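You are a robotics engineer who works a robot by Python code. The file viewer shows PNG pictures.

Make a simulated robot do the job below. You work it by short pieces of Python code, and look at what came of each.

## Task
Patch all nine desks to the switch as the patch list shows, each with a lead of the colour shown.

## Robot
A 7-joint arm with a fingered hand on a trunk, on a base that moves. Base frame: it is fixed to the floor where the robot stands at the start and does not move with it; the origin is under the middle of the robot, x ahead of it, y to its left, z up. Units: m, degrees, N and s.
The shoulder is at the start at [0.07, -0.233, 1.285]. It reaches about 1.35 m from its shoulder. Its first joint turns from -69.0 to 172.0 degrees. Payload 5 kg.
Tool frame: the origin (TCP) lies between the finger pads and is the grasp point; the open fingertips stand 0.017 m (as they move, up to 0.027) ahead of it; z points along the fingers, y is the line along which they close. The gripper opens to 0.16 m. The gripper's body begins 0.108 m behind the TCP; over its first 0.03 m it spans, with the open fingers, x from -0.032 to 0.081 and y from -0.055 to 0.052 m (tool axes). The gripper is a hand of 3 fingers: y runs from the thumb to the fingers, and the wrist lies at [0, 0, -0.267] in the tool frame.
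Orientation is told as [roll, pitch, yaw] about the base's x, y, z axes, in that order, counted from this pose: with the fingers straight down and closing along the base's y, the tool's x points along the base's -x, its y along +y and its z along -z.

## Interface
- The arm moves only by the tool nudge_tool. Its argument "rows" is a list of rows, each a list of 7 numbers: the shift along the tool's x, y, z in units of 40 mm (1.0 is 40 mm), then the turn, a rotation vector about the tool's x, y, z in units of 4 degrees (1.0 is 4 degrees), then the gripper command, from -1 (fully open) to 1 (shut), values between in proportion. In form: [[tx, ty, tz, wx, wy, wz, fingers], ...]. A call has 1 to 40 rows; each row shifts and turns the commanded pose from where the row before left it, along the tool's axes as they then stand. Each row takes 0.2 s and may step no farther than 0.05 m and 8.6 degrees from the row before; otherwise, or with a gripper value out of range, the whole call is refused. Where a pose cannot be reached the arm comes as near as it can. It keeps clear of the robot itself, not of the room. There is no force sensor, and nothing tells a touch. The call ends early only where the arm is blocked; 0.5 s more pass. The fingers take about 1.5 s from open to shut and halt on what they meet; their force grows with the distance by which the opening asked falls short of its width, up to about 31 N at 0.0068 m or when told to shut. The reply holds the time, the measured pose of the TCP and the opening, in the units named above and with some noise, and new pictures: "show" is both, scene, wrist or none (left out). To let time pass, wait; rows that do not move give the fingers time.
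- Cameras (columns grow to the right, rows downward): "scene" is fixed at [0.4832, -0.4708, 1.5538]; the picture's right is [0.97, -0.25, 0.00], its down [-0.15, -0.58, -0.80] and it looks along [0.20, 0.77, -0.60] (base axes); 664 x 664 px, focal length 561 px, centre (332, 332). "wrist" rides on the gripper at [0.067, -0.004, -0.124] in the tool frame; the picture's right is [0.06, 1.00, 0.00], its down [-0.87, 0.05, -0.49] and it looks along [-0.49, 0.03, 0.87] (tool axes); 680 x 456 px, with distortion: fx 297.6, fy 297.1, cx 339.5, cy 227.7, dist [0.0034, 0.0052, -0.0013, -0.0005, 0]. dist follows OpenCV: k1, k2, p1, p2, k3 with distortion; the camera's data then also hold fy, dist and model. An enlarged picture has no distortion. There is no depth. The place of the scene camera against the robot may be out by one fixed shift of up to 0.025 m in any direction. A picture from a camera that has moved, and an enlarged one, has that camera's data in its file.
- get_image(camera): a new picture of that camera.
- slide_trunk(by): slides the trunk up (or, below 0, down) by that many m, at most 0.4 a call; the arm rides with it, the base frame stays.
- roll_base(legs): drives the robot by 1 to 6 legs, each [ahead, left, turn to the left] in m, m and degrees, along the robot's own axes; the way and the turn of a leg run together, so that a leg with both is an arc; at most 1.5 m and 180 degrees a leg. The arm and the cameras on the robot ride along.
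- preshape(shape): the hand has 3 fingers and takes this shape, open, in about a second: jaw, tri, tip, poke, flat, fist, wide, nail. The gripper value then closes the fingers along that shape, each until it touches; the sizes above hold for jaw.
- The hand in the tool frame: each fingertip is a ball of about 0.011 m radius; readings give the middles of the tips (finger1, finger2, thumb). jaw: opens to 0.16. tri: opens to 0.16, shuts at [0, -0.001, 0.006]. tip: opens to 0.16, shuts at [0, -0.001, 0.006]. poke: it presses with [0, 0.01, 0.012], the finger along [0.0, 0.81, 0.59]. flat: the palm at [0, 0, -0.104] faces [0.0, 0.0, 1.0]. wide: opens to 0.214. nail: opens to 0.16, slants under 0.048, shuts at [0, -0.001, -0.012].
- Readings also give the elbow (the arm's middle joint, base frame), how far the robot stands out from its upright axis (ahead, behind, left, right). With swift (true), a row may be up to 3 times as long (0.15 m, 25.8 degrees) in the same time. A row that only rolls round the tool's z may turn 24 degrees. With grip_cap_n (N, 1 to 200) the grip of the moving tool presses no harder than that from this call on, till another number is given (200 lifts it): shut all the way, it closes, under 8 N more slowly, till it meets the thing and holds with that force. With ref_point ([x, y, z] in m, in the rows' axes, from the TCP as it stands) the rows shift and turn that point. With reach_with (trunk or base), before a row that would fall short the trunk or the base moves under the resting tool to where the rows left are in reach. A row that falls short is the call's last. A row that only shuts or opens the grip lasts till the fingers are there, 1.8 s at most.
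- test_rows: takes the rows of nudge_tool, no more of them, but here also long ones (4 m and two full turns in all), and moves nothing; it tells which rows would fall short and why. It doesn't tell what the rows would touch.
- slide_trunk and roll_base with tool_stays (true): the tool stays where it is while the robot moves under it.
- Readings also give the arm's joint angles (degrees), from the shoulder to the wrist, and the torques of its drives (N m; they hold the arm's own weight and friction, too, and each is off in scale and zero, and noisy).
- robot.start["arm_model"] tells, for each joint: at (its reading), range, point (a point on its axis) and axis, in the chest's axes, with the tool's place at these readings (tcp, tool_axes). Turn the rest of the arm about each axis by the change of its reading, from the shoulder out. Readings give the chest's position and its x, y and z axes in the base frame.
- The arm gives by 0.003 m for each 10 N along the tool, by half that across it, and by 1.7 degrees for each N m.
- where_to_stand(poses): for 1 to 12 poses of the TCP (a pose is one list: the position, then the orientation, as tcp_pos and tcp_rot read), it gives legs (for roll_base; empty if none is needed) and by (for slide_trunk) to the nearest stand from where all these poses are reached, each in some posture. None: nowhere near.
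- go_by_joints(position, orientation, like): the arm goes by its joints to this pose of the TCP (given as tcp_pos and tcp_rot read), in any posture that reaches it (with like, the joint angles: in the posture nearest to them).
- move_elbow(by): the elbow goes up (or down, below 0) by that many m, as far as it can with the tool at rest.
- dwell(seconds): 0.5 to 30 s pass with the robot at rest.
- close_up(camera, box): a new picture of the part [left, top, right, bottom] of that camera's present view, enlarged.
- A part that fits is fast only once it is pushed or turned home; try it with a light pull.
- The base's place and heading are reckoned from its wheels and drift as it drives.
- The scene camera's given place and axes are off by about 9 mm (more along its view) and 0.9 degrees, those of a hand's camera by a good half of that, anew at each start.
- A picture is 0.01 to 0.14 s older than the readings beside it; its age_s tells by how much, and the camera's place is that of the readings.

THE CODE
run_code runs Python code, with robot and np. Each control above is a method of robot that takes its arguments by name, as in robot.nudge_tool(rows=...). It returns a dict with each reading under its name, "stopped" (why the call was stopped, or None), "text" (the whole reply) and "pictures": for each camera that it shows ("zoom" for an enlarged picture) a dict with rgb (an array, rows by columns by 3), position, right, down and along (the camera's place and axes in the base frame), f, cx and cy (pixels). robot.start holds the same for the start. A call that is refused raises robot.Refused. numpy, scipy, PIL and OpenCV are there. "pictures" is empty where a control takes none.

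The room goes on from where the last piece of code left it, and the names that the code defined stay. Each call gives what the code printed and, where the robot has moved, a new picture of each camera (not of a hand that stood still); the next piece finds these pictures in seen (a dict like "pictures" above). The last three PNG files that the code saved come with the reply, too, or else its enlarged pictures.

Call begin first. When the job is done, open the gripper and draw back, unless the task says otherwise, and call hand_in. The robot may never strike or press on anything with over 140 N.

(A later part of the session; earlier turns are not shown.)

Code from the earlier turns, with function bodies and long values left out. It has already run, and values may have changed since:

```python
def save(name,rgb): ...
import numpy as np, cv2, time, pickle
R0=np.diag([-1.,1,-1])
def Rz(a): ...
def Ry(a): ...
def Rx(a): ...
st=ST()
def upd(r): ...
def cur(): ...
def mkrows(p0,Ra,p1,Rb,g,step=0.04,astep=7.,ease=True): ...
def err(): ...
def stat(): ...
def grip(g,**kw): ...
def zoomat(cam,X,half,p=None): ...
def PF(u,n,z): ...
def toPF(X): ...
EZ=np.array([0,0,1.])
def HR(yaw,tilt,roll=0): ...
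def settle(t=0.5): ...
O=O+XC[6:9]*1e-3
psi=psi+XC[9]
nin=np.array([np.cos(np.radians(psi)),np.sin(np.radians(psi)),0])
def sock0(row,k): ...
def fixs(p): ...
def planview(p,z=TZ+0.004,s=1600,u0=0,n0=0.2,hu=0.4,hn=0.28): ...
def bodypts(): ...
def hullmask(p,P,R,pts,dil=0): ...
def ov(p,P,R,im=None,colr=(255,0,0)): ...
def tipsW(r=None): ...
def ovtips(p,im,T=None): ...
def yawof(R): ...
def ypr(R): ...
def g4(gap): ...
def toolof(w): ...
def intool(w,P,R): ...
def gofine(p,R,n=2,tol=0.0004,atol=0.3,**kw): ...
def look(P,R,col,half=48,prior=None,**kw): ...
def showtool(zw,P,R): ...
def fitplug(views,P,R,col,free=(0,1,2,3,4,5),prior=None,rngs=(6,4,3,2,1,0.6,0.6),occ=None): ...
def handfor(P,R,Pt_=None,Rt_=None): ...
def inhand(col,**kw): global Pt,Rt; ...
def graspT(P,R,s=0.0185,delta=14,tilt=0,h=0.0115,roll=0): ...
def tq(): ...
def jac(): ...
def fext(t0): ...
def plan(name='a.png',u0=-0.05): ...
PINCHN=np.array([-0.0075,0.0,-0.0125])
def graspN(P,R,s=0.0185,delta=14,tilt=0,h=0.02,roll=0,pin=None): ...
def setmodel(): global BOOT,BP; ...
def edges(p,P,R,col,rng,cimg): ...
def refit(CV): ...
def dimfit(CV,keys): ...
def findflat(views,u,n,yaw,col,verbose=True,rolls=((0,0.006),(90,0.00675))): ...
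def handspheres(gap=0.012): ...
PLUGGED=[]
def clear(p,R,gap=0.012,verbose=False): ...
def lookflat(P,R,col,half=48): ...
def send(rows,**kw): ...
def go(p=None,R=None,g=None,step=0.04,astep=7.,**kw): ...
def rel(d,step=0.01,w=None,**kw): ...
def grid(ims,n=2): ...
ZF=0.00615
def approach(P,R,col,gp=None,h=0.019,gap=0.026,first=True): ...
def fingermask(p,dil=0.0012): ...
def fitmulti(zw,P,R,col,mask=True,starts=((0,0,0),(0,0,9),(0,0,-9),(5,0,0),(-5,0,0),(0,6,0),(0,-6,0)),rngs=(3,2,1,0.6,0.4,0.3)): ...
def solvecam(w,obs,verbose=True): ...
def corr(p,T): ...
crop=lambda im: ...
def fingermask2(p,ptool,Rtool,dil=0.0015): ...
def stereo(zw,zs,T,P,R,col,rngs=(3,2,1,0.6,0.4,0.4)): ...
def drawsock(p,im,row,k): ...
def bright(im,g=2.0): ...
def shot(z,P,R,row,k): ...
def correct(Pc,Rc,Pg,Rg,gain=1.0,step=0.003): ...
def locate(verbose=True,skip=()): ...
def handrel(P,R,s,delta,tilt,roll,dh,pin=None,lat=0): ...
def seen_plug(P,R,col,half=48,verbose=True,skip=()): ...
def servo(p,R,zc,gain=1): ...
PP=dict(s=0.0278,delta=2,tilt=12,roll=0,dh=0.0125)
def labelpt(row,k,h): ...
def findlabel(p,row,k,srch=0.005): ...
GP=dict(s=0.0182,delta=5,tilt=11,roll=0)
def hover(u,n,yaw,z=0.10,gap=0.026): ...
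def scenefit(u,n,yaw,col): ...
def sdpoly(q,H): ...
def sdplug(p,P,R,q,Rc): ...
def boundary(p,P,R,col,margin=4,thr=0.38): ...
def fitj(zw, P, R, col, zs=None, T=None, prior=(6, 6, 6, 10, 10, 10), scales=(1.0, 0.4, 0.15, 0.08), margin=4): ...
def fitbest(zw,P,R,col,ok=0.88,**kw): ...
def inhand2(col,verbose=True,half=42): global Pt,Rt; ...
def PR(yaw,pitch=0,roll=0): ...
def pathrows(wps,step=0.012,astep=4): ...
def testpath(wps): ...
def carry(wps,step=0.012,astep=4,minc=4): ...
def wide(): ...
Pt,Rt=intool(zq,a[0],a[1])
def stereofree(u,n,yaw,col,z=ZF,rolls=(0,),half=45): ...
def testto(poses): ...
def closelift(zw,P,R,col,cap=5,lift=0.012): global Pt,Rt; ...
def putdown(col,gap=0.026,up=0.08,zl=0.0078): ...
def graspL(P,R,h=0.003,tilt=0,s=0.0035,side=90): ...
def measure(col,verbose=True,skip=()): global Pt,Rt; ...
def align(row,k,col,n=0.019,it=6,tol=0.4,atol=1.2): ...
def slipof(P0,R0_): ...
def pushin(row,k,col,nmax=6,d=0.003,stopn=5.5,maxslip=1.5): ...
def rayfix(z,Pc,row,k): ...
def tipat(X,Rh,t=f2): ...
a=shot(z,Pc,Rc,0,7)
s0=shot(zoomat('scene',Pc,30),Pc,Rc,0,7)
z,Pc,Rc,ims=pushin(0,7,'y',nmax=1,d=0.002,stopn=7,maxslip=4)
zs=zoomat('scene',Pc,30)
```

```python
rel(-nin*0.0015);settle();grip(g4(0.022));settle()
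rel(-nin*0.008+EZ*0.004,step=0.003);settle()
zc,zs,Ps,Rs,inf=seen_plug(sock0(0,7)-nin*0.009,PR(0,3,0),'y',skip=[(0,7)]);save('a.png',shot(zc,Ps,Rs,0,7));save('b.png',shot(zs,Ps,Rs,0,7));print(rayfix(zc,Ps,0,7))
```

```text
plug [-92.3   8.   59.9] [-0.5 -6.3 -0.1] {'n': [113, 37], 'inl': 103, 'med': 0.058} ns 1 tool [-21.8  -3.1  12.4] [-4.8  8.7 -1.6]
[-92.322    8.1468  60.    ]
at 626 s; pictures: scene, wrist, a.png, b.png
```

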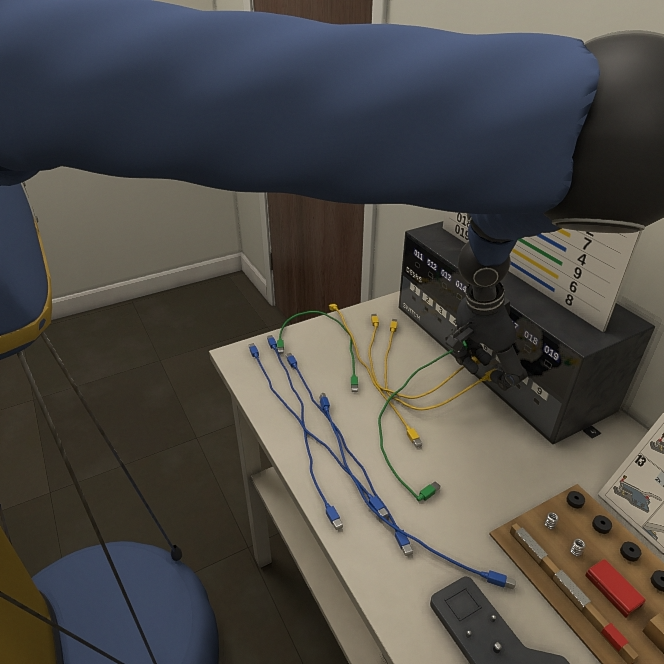

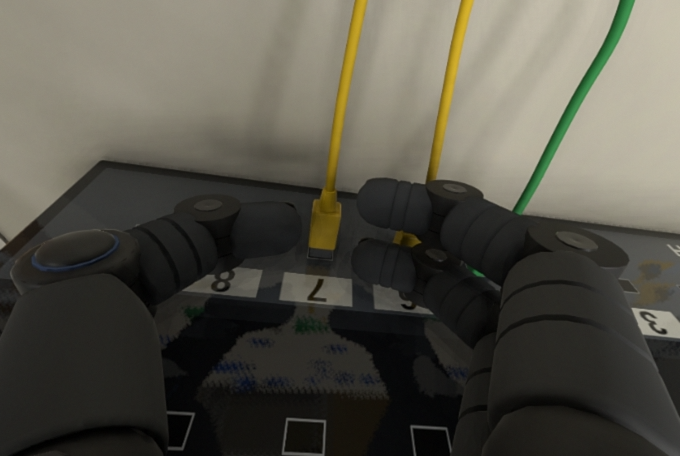

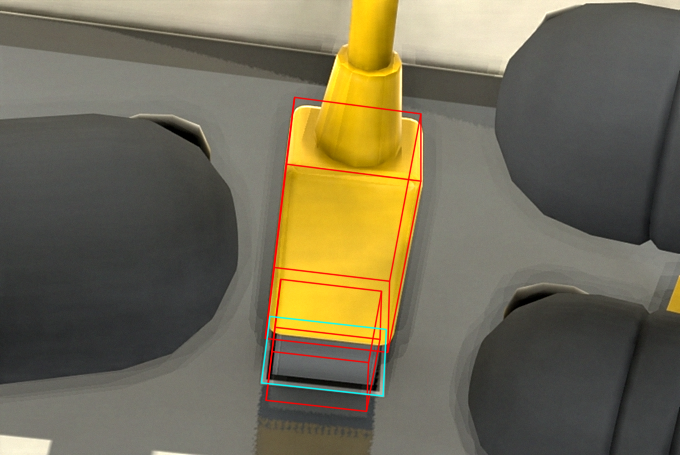

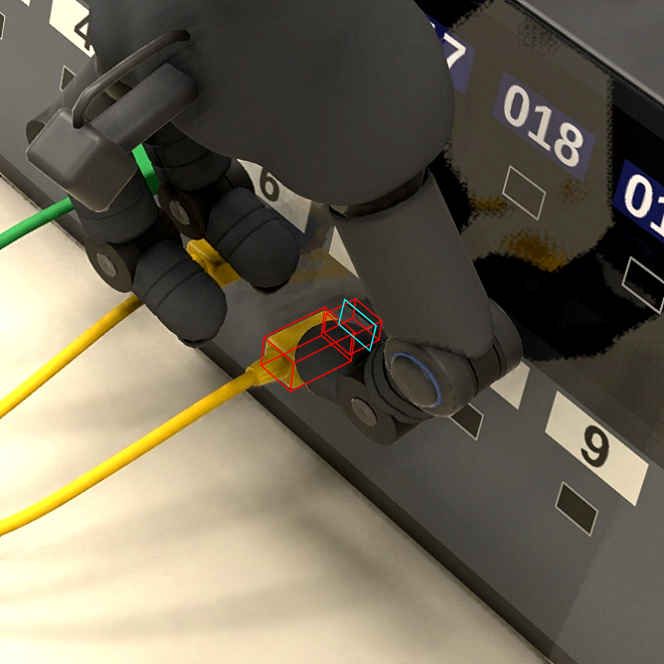

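```python
def regrip(row,k,col,Ps,pp=None,cap=6):
    global Pt,Rt
    pp=pp or PP;Rs=PR(0)
    for i in range(3):
        zc,zs,Ps,Rs,inf=seen_plug(Ps,Rs,col,skip=[(row,k)],verbose=(i==0))
        Pq=sock0(row,k)-nin*rayfix(zc,Ps,row,k)[1]*1e-3
        p,Rh=handrel(Pq,PR(0),**pp);c=clear(p,Rh,0.022);d=(p-toolof(zc)[0])*1e3
        print(' n',round(toPF(Pq)[1]*1e3,1),'d',d.round(1),'clear',c['plugs'],c['panel']);assert min(v[0] for v in c.values())>0
        if np.linalg.norm(d)<0.6: break
        servo(p,Rh,zc)
    zw=zoomat('wrist',Pq-nin*0.012,48);T=locate(verbose=False,skip=[(row,k)]);Pt,Rt=intool(corr(zw,T),Pq,PR(0))
    grip(1,grip_cap_n=cap);settle(1.0);z,Pc,Rc,inf=measure(col,skip=[(row,k)]);print(st.r['fingertips'],rayfix(z,Pc,row,k).round(1));return z,Pc,Rc
def seat(row,k,col,nmax=8,d=0.0025,fmax=26):
    t0=tq();ims=[];e0=err()[0]@nin;last=None;P0=Pt.copy();R0_=Rt.copy();tot=0
    for i in range(nmax):
        rel(nin*d,step=0.003);tot+=d;settle();z,Pc,Rc,inf=measure(col,skip=[(row,k)],verbose=False);ims.append(shot(z,Pc,Rc,row,k))
        n=rayfix(z,Pc,row,k)[1];F=-fext(t0)[:3]@nin;e=e0-err()[0]@nin;c=clear(*toolof(z),0.012)
        print('  n %.1f F %.1f lag %.1f slip %.1f'%(n,F,e,slipof(P0,R0_)),showtool(z,Pc,Rc),'frac',inf['frac'],c['panel'][0],c['plugs'][0])
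        if (n<2.2 and e>3) or F>fmax or e>12 or c['panel'][0]<2.5 or slipof(P0,R0_)>4: break
    return z,Pc,Rc,ims,e
z,Pc,Rc=regrip(0,7,'y',Ps);im0=shot(z,Pc,Rc,0,7)
z,Pc,Rc,ims,e=seat(0,7,'y');save('a.png',grid([im0]+ims[-3:]))
```

```text
plug [-92.3   8.   59.9] [-0.5 -6.3 -0.2] {'n': [113, 37], 'inl': 103, 'med': 0.058} ns 1 tool [-21.9  -3.1  12.5] [-4.8  8.7 -1.6]
 n 8.1 d [-7.6 -3.3 -7.5] clear (1.2, 19) (18.9, 17)
 n 8.1 d [-1.2 -0.7  0.5] clear (1.2, 19) (18.9, 17)
 n 8.1 d [0.3 0.6 0. ] clear (1.2, 19) (18.8, 17)
tool [-31.6  -3.4   5.9] [ 6.8 13.6  0.2] | PF [-94.    8.3  59.7] [ 8.4  1.6 -1.9] frac 1.0 ns 2
[[0.0151, 0.0053, -0.012], [-0.0153, 0.0094, -0.0116], [-0.0002, -0.0089, -0.0151]] [-94.    8.6  60. ]
  n 8.7 F 3.5 lag 1.9 slip 1.0 (array([-31.3,  -3.6,   6.4]), array([ 7.4, 13.6,  0.3])) frac 1.0 17.8 1.5
  n 8.5 F 8.0 lag 3.7 slip 0.7 (array([-31.6,  -3.9,   6.5]), array([ 6.3, 13.4, -0.1])) frac 1.0 17.3 0.9
  n 7.9 F 12.3 lag 5.5 slip 0.6 (array([-31.8,  -4. ,   6.6]), array([ 5.5, 13.4,  0.4])) frac 1.0 16.8 0.4
  n 6.2 F 13.9 lag 7.0 slip 1.1 (array([-31.6,  -4.2,   6.9]), array([ 3.9, 13.2,  1.2])) frac 1.0 14.9 0.3
  n 5.8 F 15.9 lag 8.5 slip 0.8 (array([-32.3,  -4. ,   7.5]), array([ 3.3, 13.1,  1. ])) frac 1.0 15.0 0.4
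  n 0.6 F 11.6 lag 7.1 slip 1.6 (array([-32.3,  -4.1,   8.4]), array([ 2.9, 13.2,  2.5])) frac 1.0 9.5 0.6
at 638 s; pictures: scene, wrist, a.png
```

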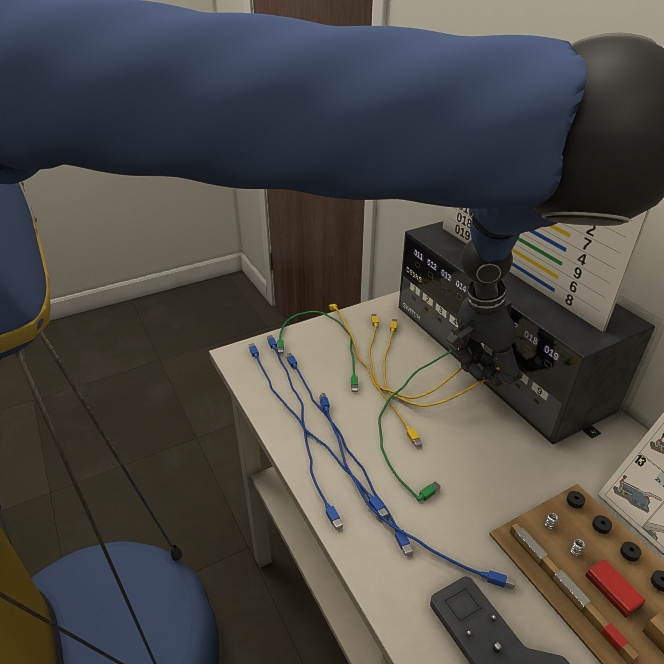

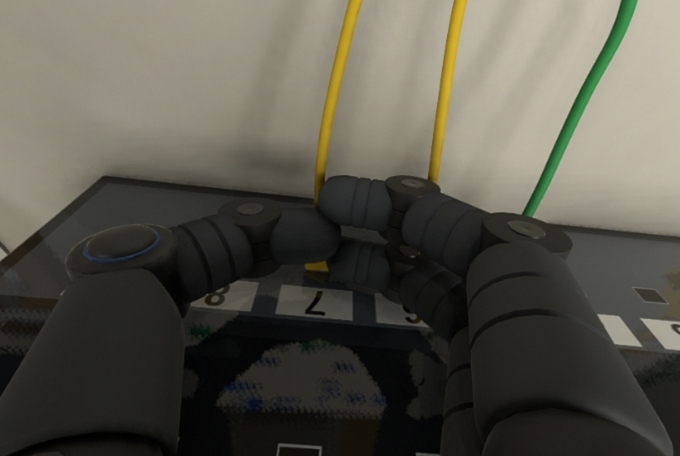

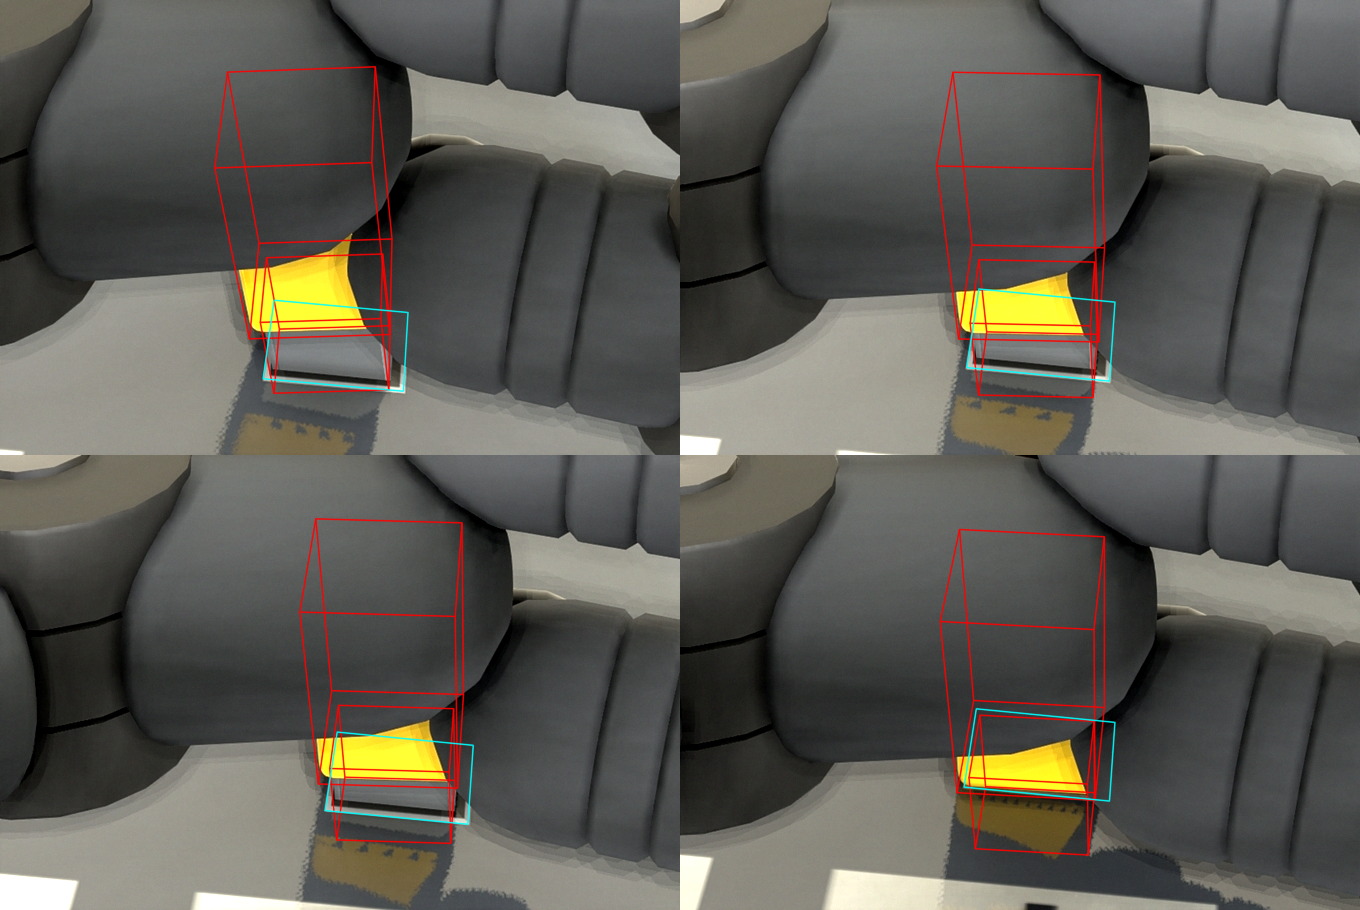

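```python
def finish(row,k,col,lag):
    rel(-nin*(lag*1e-3),step=0.003);settle();rel(-nin*0.002,step=0.003);settle()
    z,Pc,Rc,inf=measure(col,skip=[(row,k)],verbose=False);print(' after pull n %.1f'%rayfix(z,Pc,row,k)[1],'lag %.1f'%(err()[0]@nin))
    rel(nin*0.001);grip(g4(0.022));settle();rel(EZ*0.02-nin*0.004,step=0.005);settle()
    zw=zoomat('wrist',sock0(row,k)-nin*0.012,60);T=locate(verbose=False,skip=[(row,k)]);zc=corr(zw,T)
    P,R,inf=fitplug([zc],sock0(row,k),PR(0),col,free=(0,1),occ=[fingermask(zw)]);print(' seat',(toPF(P)*1e3).round(2),inf)
    if toPF(P)[1]<0.0015 and (row,k) not in PLUGGED: PLUGGED.append((row,k))
    print(PLUGGED);return shot(zc,P,R,row,k)
im=finish(0,7,'y',7);save('a.png',im)
rel(EZ*0.05-nin*0.02,step=0.015);go(PF(-0.27,0.16,0.22),HR(-40,5),step=0.03);settle();plan('b.png',0);save('c.png',wide())
```

```text
after pull n 1.1 lag 1.6
 seat [-93.22   0.98  60.  ] {'n': [92], 'inl': 36, 'med': 0.16}
[(0, 5), (0, 6), (0, 7)]
at 649 s; pictures: scene, wrist, a.png, b.png, c.png
```

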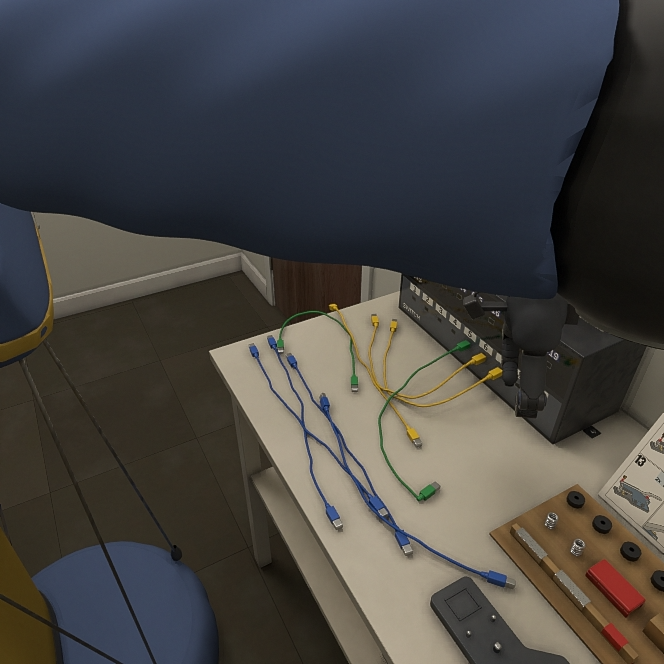

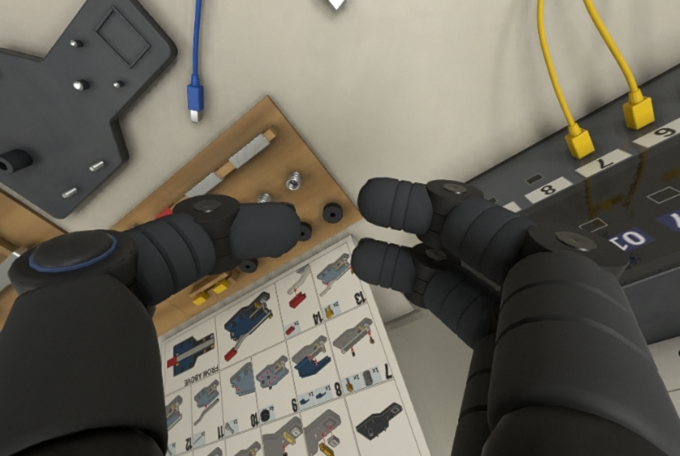

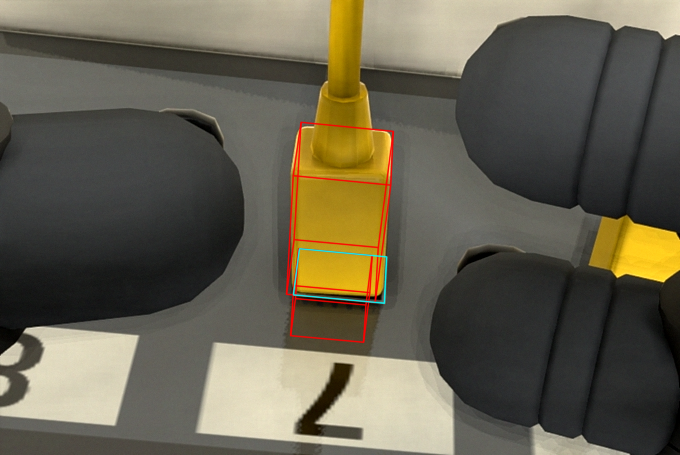

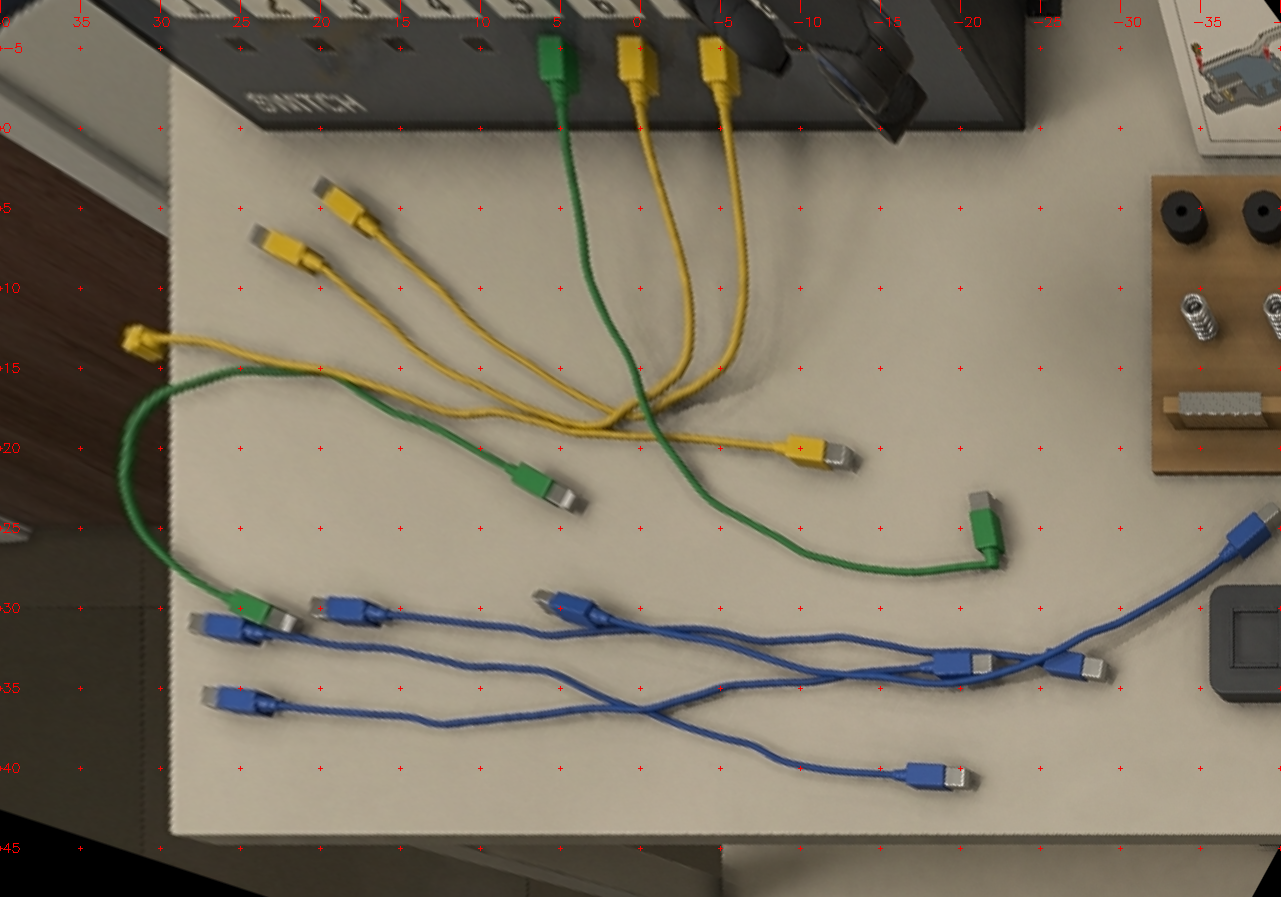

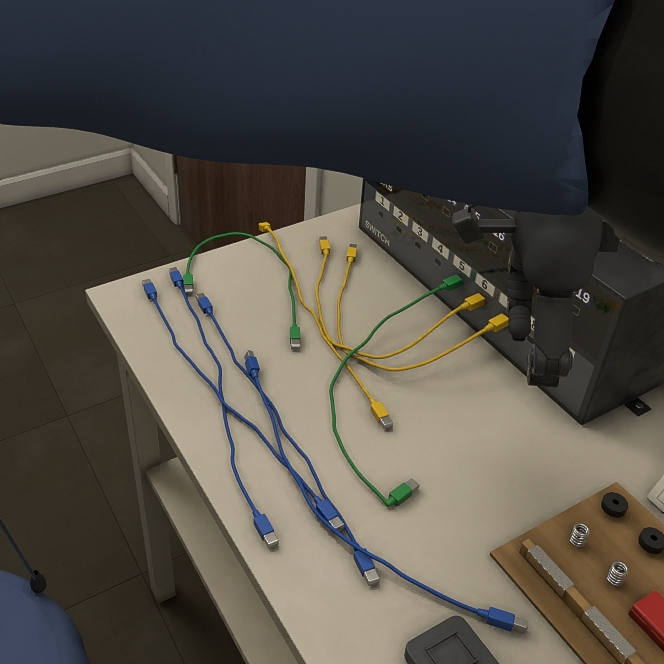

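```python
print(st.r['elbow'],st.r['trunk travel left (down, up)'])
go(PF(0.07,0.22,0.12),HR(-75,11),g=g4(0.026),step=0.03);settle();stat();print(st.r['elbow'])
for by in(0.1,0.1):
    r=upd(robot.move_elbow(by=by));stat();print(st.r['elbow'],r['stopped'])
print(robot.start['arm_model'])
p,Rh=graspN(PF(0.052,0.229,ZF),Rz(psi-119),h=0.019,**GP)
print(robot.test_rows(rows=mkrows(*cur(),p,Rh,st.g,0.08,15,ease=False))['text'])
```

```text
[0.6229, -0.3342, 1.4954] [-0.839, 0.101]
t 652.5 pos [0.7196, 0.3166, 0.9173] rot [0.0, -11.2, -60.0] gap 0.0251 err [ 1.2 -0.4 -2.6] [-0.17 -0.1  -0.08] q [96.0, 19.9, -120.6, 113.3, -72.6, -8.7, 166.1] chest [0.09, 0.2488, 1.4421]
[0.7705, 0.017, 1.4814]
t 653.8 pos [0.7197, 0.3161, 0.9176] rot [0.0, -11.2, -60.0] gap 0.0251 err [ 1.3 -0.9 -2.3] [-0.17 -0.1  -0.08] q [106.9, 12.3, -135.4, 114.9, -57.0, -2.9, 170.1] chest [0.0893, 0.2486, 1.4358]
[0.7508, 0.0834, 1.5705] None
t 655.0 pos [0.7207, 0.315, 0.9178] rot [0.0, -11.2, -60.0] gap 0.0251 err [ 2.3 -2.  -2.1] [-0.17 -0.1  -0.08] q [111.6, 6.6, -143.5, 115.3, -47.3, -0.4, 172.8] chest [0.0899, 0.2485, 1.4384]
[0.7343, 0.1304, 1.6211] None
{'at': [121.0, -23.46, -74.71, 105.45, -83.69, 27.49, 134.29], 'range': [[-66.0, 170.0], [-23.0, 147.0], [-147.0, 147.0], [2.0, 144.0], [-84.0, 84.0], [-115.0, 115.0], [-172.0, 172.0]], 'point': [[0.066, -0.146, 0.0007], [0.066, -0.2339, 0.0006], [0.1982, -0.1669, 0.0807], [0.4892, 0.0228, 0.2685], [0.2342, 0.363, 0.2435], [0.2658, 0.3934, 0.1601], [0.266, 0.3935, 0.1051]], 'axis': [[0.0, -1.0, -0.0006], [0.5177, 0.0005, -0.8555], [0.7848, 0.3978, 0.4752], [-0.4096, -0.2424, 0.8795], [0.6326, 0.6192, 0.4653], [-0.6983, 0.7158, -0.003], [0.005, 0.0007, -1.0]], 'slides': [False, False, False, False, False, False, False], 'tcp': [0.2671, 0.3936, -0.1066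], 'tool_axes': [[-1.0, -0.0002, -0.005], [-0.0002, 1.0, 0.0007], [0.005, 0.0007, -1.0]]}
would fall short: row 2, 3 (row 2: joint 5, 7 at its end (1 is at the shoulder); short by 0.038 m and 14.0 degrees; another posture of the arm reaches the last pose; with reach_with the robot looks for a place from which the rows are in reach)
fingertips at the last pose, as now bent (base frame): [[0.744, 0.335, 0.813], [0.739, 0.306, 0.82], [0.694, 0.328, 0.819]]
at 655 s; pictures: scene, wrist
```

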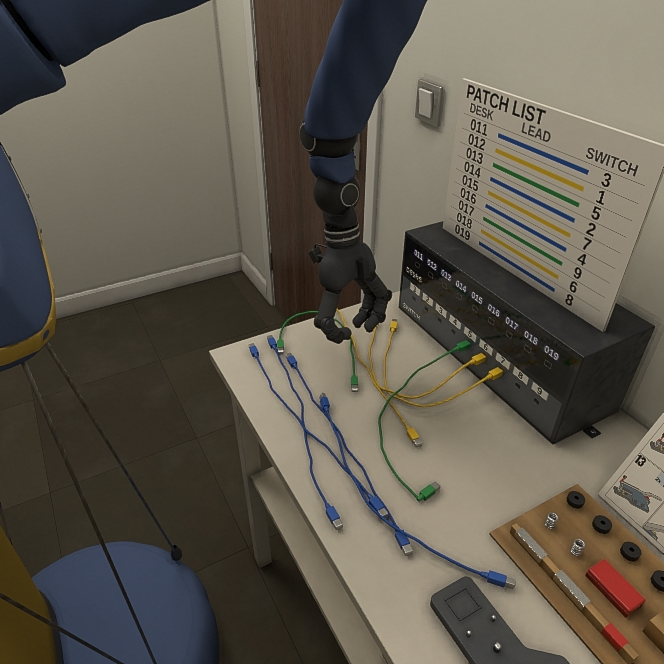

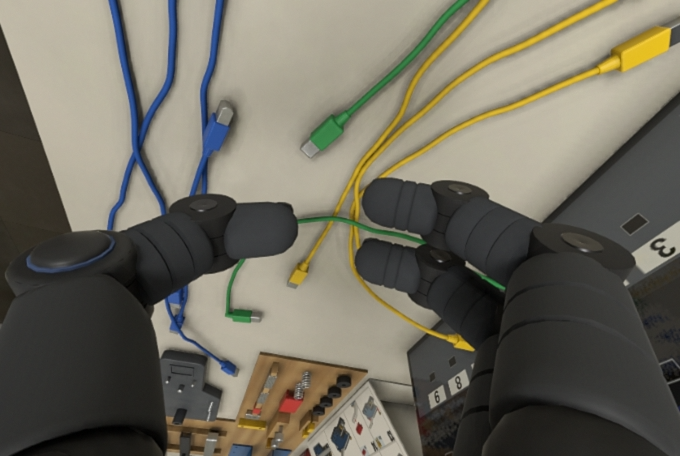

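```python
def graspN(P,R,s=0.0185,delta=14,tilt=0,h=0.02,roll=0,pin=None,rev=False,lat=0):
    y=yawof(R);F=Rz(psi+y);pn=(PINCHN if pin is None else pin).copy()
    if rev: Rh=F@Ry(-tilt)@Rx(roll)@Rz(180-delta)@R0;pn[0]*=-1
    else: Rh=F@Ry(-tilt)@Rx(roll)@Rz(delta)@R0
    c=P-s*F[:,0]+lat*F[:,1];c[2]=O[2]+h
    return c-Rh@pn,Rh
GR=dict(GP,rev=True)
P=PF(0.052,0.229,ZF);R=Rz(psi-119)
p,Rh=graspN(P,R,h=0.08,**GR);print(testto([(p,HR(0,5)),(p,Rh),graspN(P,R,h=0.019,**GR)]),clear(*graspN(P,R,h=0.019,**GR),0.026))
go(p,HR(0,5));go(p,Rh);settle();stat()
zw,P,R=approach(P,R,'g',gp=GR);save('a.png',ov(zw,P,R))
```

```text
every row is in reach {'table': (1.6, 33), 'panel': (136.6, 43), 'list': (191.5, 59), 'plugs': (116.5, 43)}
t 660.6 pos [0.7202, 0.3184, 0.8695] rot [-1.2, 11.0, 70.9] gap 0.0251 err [-0.4 -1.2  3.3] [-0.11 -0.2  -0.04] q [95.5, 17.8, -125.5, 106.5, -66.2, 0.1, 29.4] chest [0.0885, 0.249, 1.4356]
flat [ 50.8 229.9   6.1] -118.2 {'n': [112], 'inl': 108, 'med': 0.028} | freez [ 50.7 229.9   6.6] {'n': [112], 'inl': 108, 'med': 0.027}
flat [ 51.  230.8   6.1] -118.5 {'n': [107], 'inl': 102, 'med': 0.067} | freez [ 50.9 230.9   7.4] {'n': [106], 'inl': 100, 'med': 0.031}
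flat [ 50.4 230.    6.1] -118.3 {'n': [106], 'inl': 104, 'med': 0.058} | freez [ 50.3 230.2   7.6] {'n': [106], 'inl': 102, 'med': 0.032}
 off (along,lat,up) [-0.5  2.9 -0.6]
flat [ 52.  229.3   6.1] -118.8 {'n': [98], 'inl': 71, 'med': 0.117} | freez [ 51.6 229.5   9.5] {'n': [98], 'inl': 94, 'med': 0.025}
 off (along,lat,up) [-0.2  0.3  0.4]
at 666 s; pictures: scene, wrist, a.png
```

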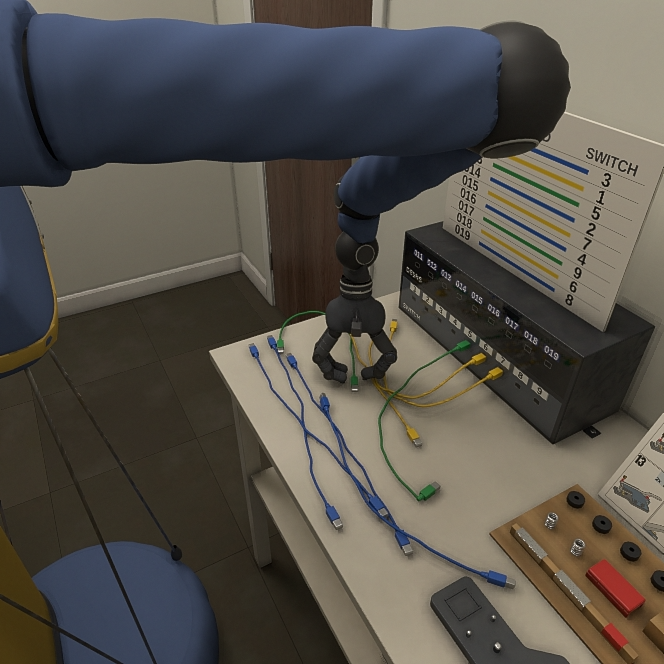

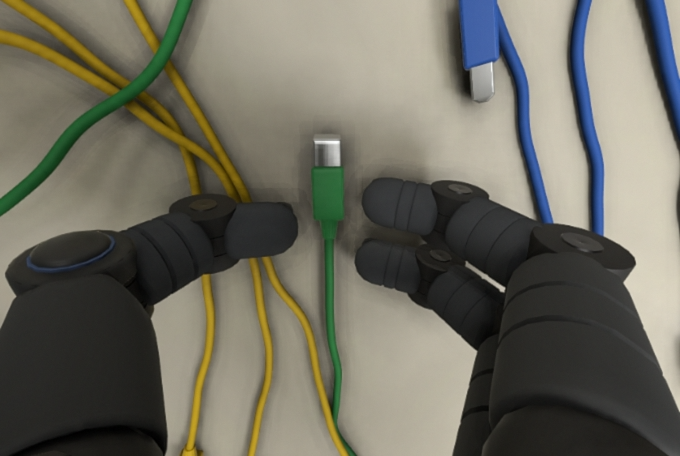

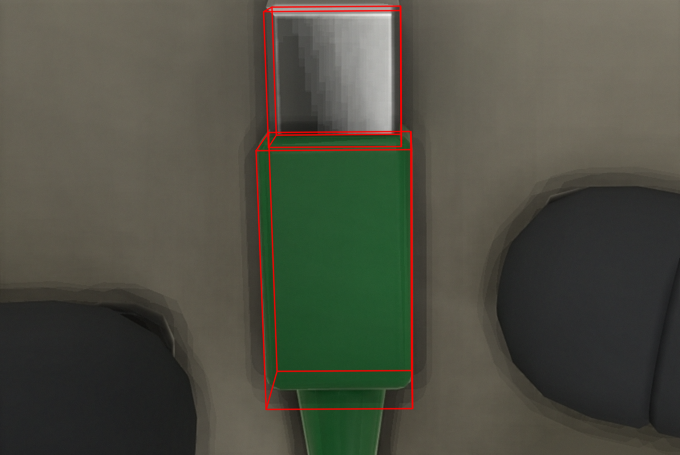

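```python
rel(-EZ*0.001);settle();zw,Pa,Ra,Pb,Rb,ib=lookflat(PF(0.051,0.230,ZF),Rz(psi-118.4),'g');ims,inf=closelift(zw,Pa,Ra,'g',cap=6);save('a.png',grid(ims));stat()
```

```text
flat [ 51.8 229.8   6.1] -118.7 {'n': [102], 'inl': 78, 'med': 0.101} | freez [ 51.4 230.    9. ] {'n': [102], 'inl': 98, 'med': 0.032}
inhand [22.  -0.2  6. ] [177.1  17.9   7.3] {'inl': 147, 'n': [163, 0], 'med': 0.015, 'frac': 0.93, 'cost': 0.83} [[0.0153, 0.0145, -0.0107], [-0.0151, 0.0075, -0.0106], [0.0001, -0.0175, -0.0126]]
inhand [22.5 -0.8  6.4] [-179.9   17.9   11.3] {'inl': 124, 'n': [163, 0], 'med': 0.04, 'frac': 0.83, 'cost': 2.02} [[0.0142, 0.0136, -0.0108], [-0.0144, 0.0081, -0.01], [-0.0004, -0.0154, -0.0121]]
t 671.6 pos [0.7213, 0.3176, 0.8159] rot [-0.9, 10.9, 71.9] gap 0.0028 err [-0.2 -0.4 -0.6] [0.08 0.05 0.29] q [91.0, 17.7, -125.5, 103.1, -65.6, -2.9, 26.2] chest [0.09, 0.2473, 1.4297]
at 672 s; pictures: scene, wrist, a.png
```

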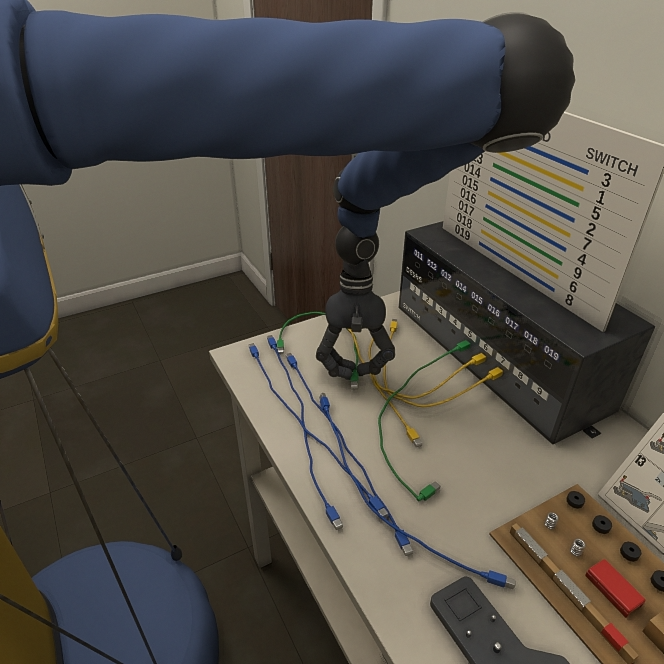

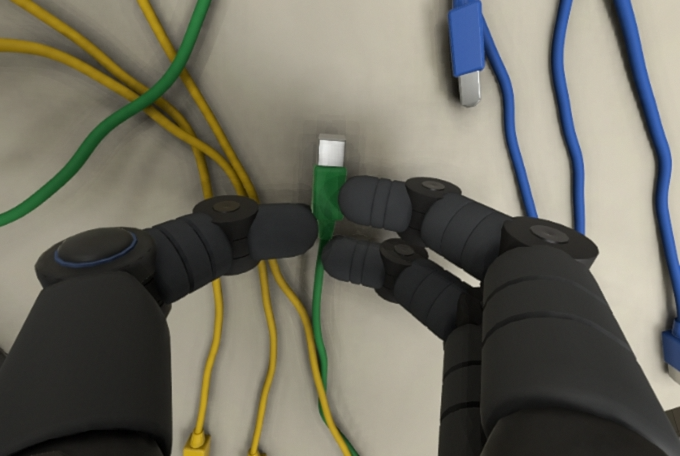

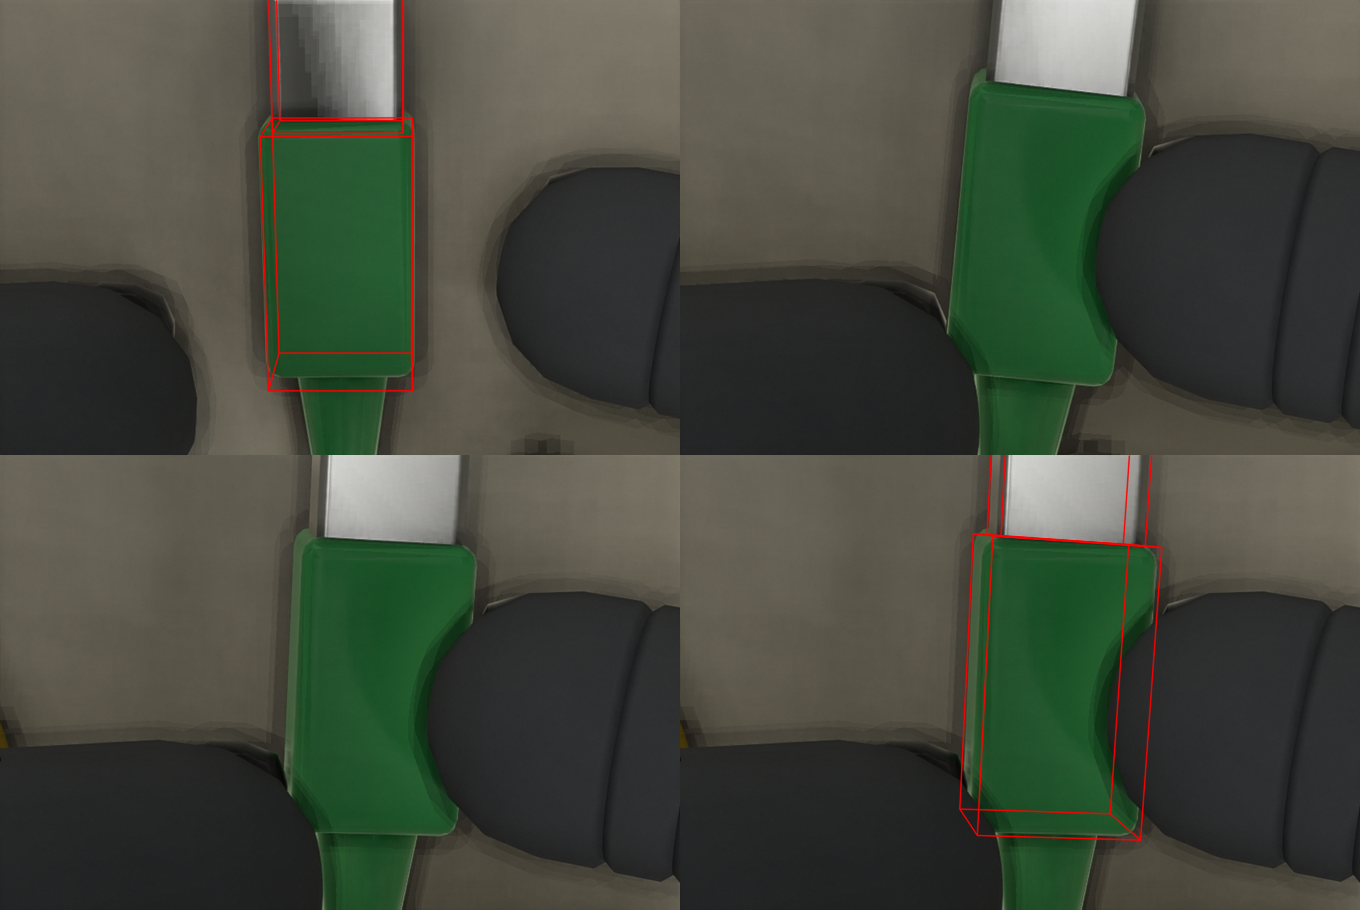

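```python
def plugnow():
    p,R=cur();return p+R@Pt,R@Rt
def drag(wps,step=0.01,minc=3):
    P,R=plugnow();e=ypr(R);carry([(u,n,z,yw,-e[1],e[2]) for u,n,z,yw in wps],step=step,minc=minc)
print(toPF(plugnow()[0]),ypr(plugnow()[1]))
drag([(0.025,0.25,0.025,-115),(-0.03,0.255,0.03,-100)]);inhand2('g');a=wide();save('a.png',a);plan('b.png',0)
```

```text
[0.0497 0.2291 0.014 ] [-122.8479    6.9863   12.1439]
inhand [21.7 -0.6  8.4] [179.7  15.1   6. ] {'inl': 142, 'n': [177, 0], 'med': 0.059, 'frac': 0.85, 'cost': 1.39} [[0.0142, 0.0136, -0.0108], [-0.0144, 0.0081, -0.01], [-0.0004, -0.0154, -0.0121]]
at 674 s; pictures: scene, wrist, a.png, b.png
```

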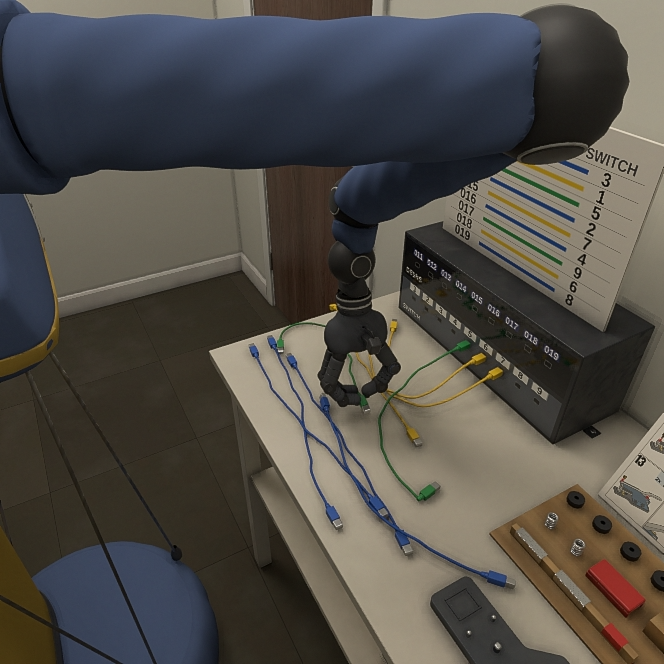

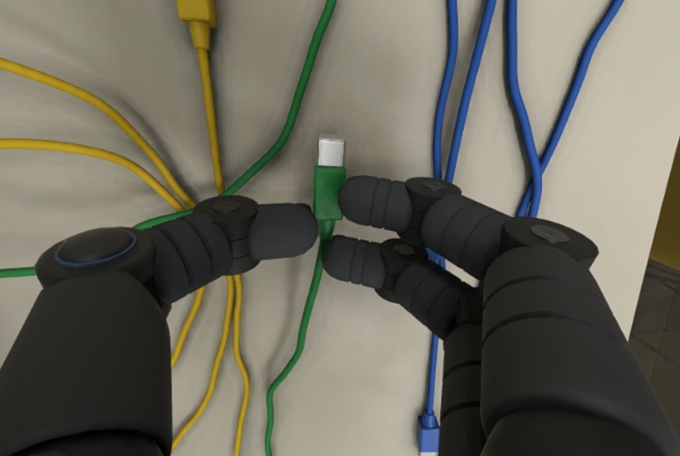

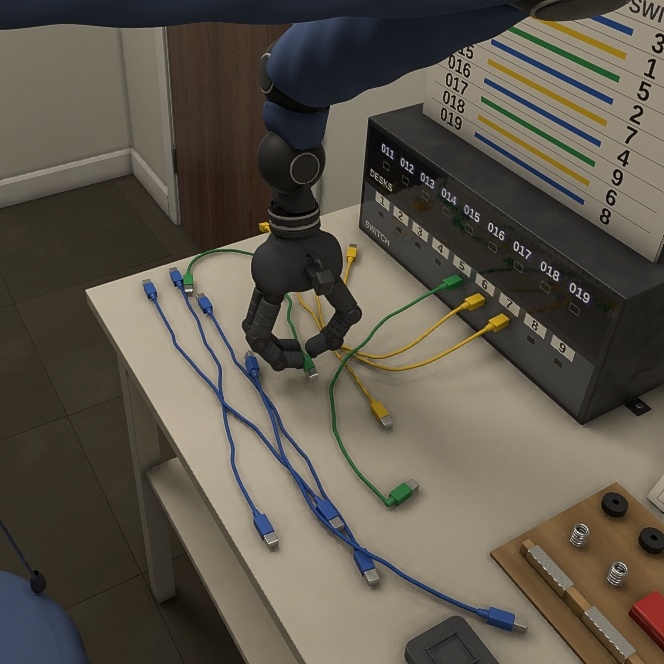

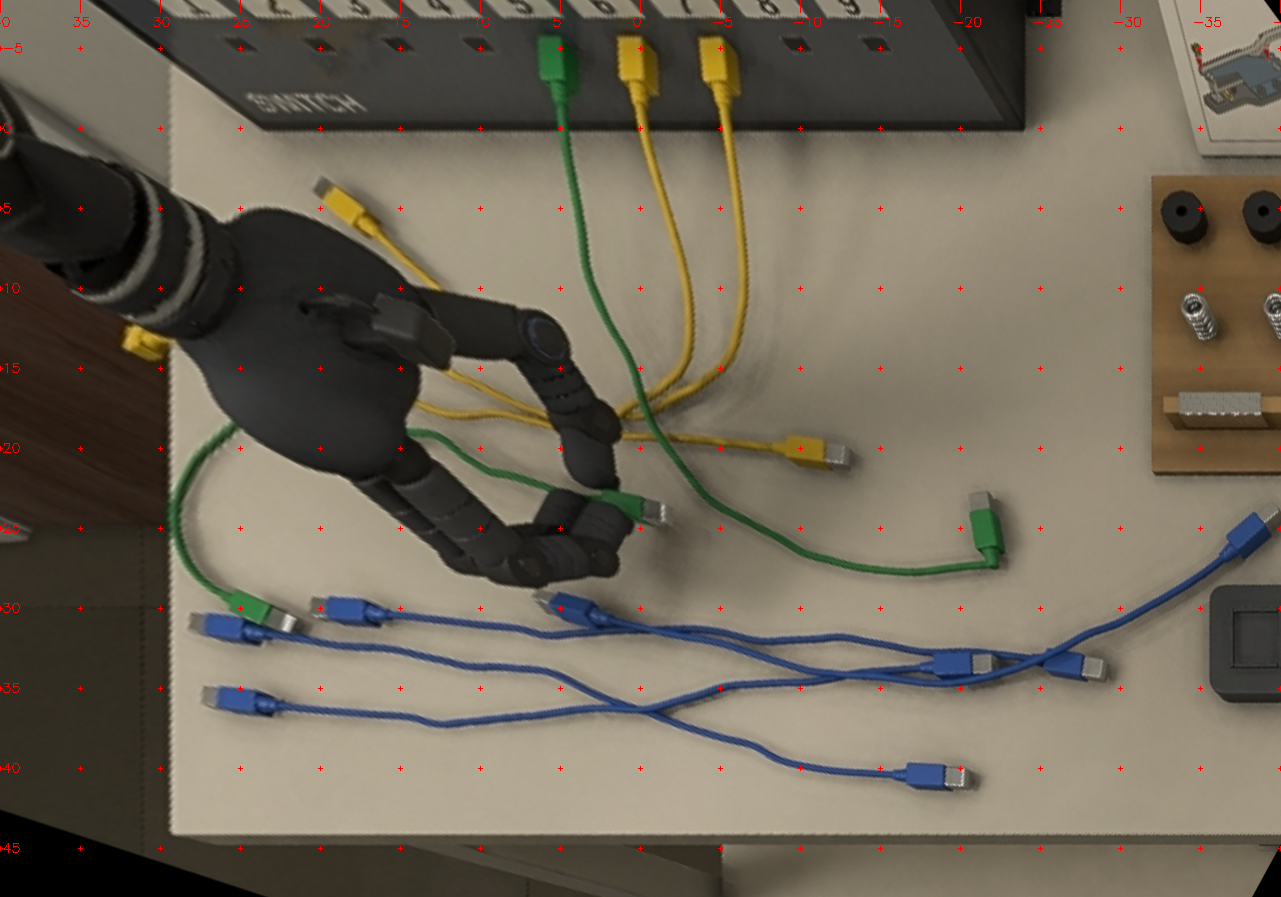

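```python
drag([(-0.07,0.25,0.038,-92),(-0.13,0.235,0.038,-80)]);inhand2('g');a=wide()
drag([(-0.18,0.19,0.03,-65)]);inhand2('g');save('a.png',grid([a,wide()]));plan('b.png',0)
```

```text
inhand [22.3 -0.7  7.3] [-179.9   18.1    5.8] {'inl': 143, 'n': [179, 0], 'med': 0.064, 'frac': 0.85, 'cost': 1.6} [[0.0142, 0.0136, -0.0108], [-0.0144, 0.0081, -0.01], [-0.0004, -0.0154, -0.0121]]
inhand [22.2 -0.8  7.4] [-179.3   18.7    5.6] {'inl': 131, 'n': [157, 0], 'med': 0.035, 'frac': 0.88, 'cost': 1.24} [[0.0142, 0.0136, -0.0108], [-0.0144, 0.0081, -0.01], [-0.0004, -0.0154, -0.0121]]
at 681 s; pictures: scene, wrist, a.png, b.png
```

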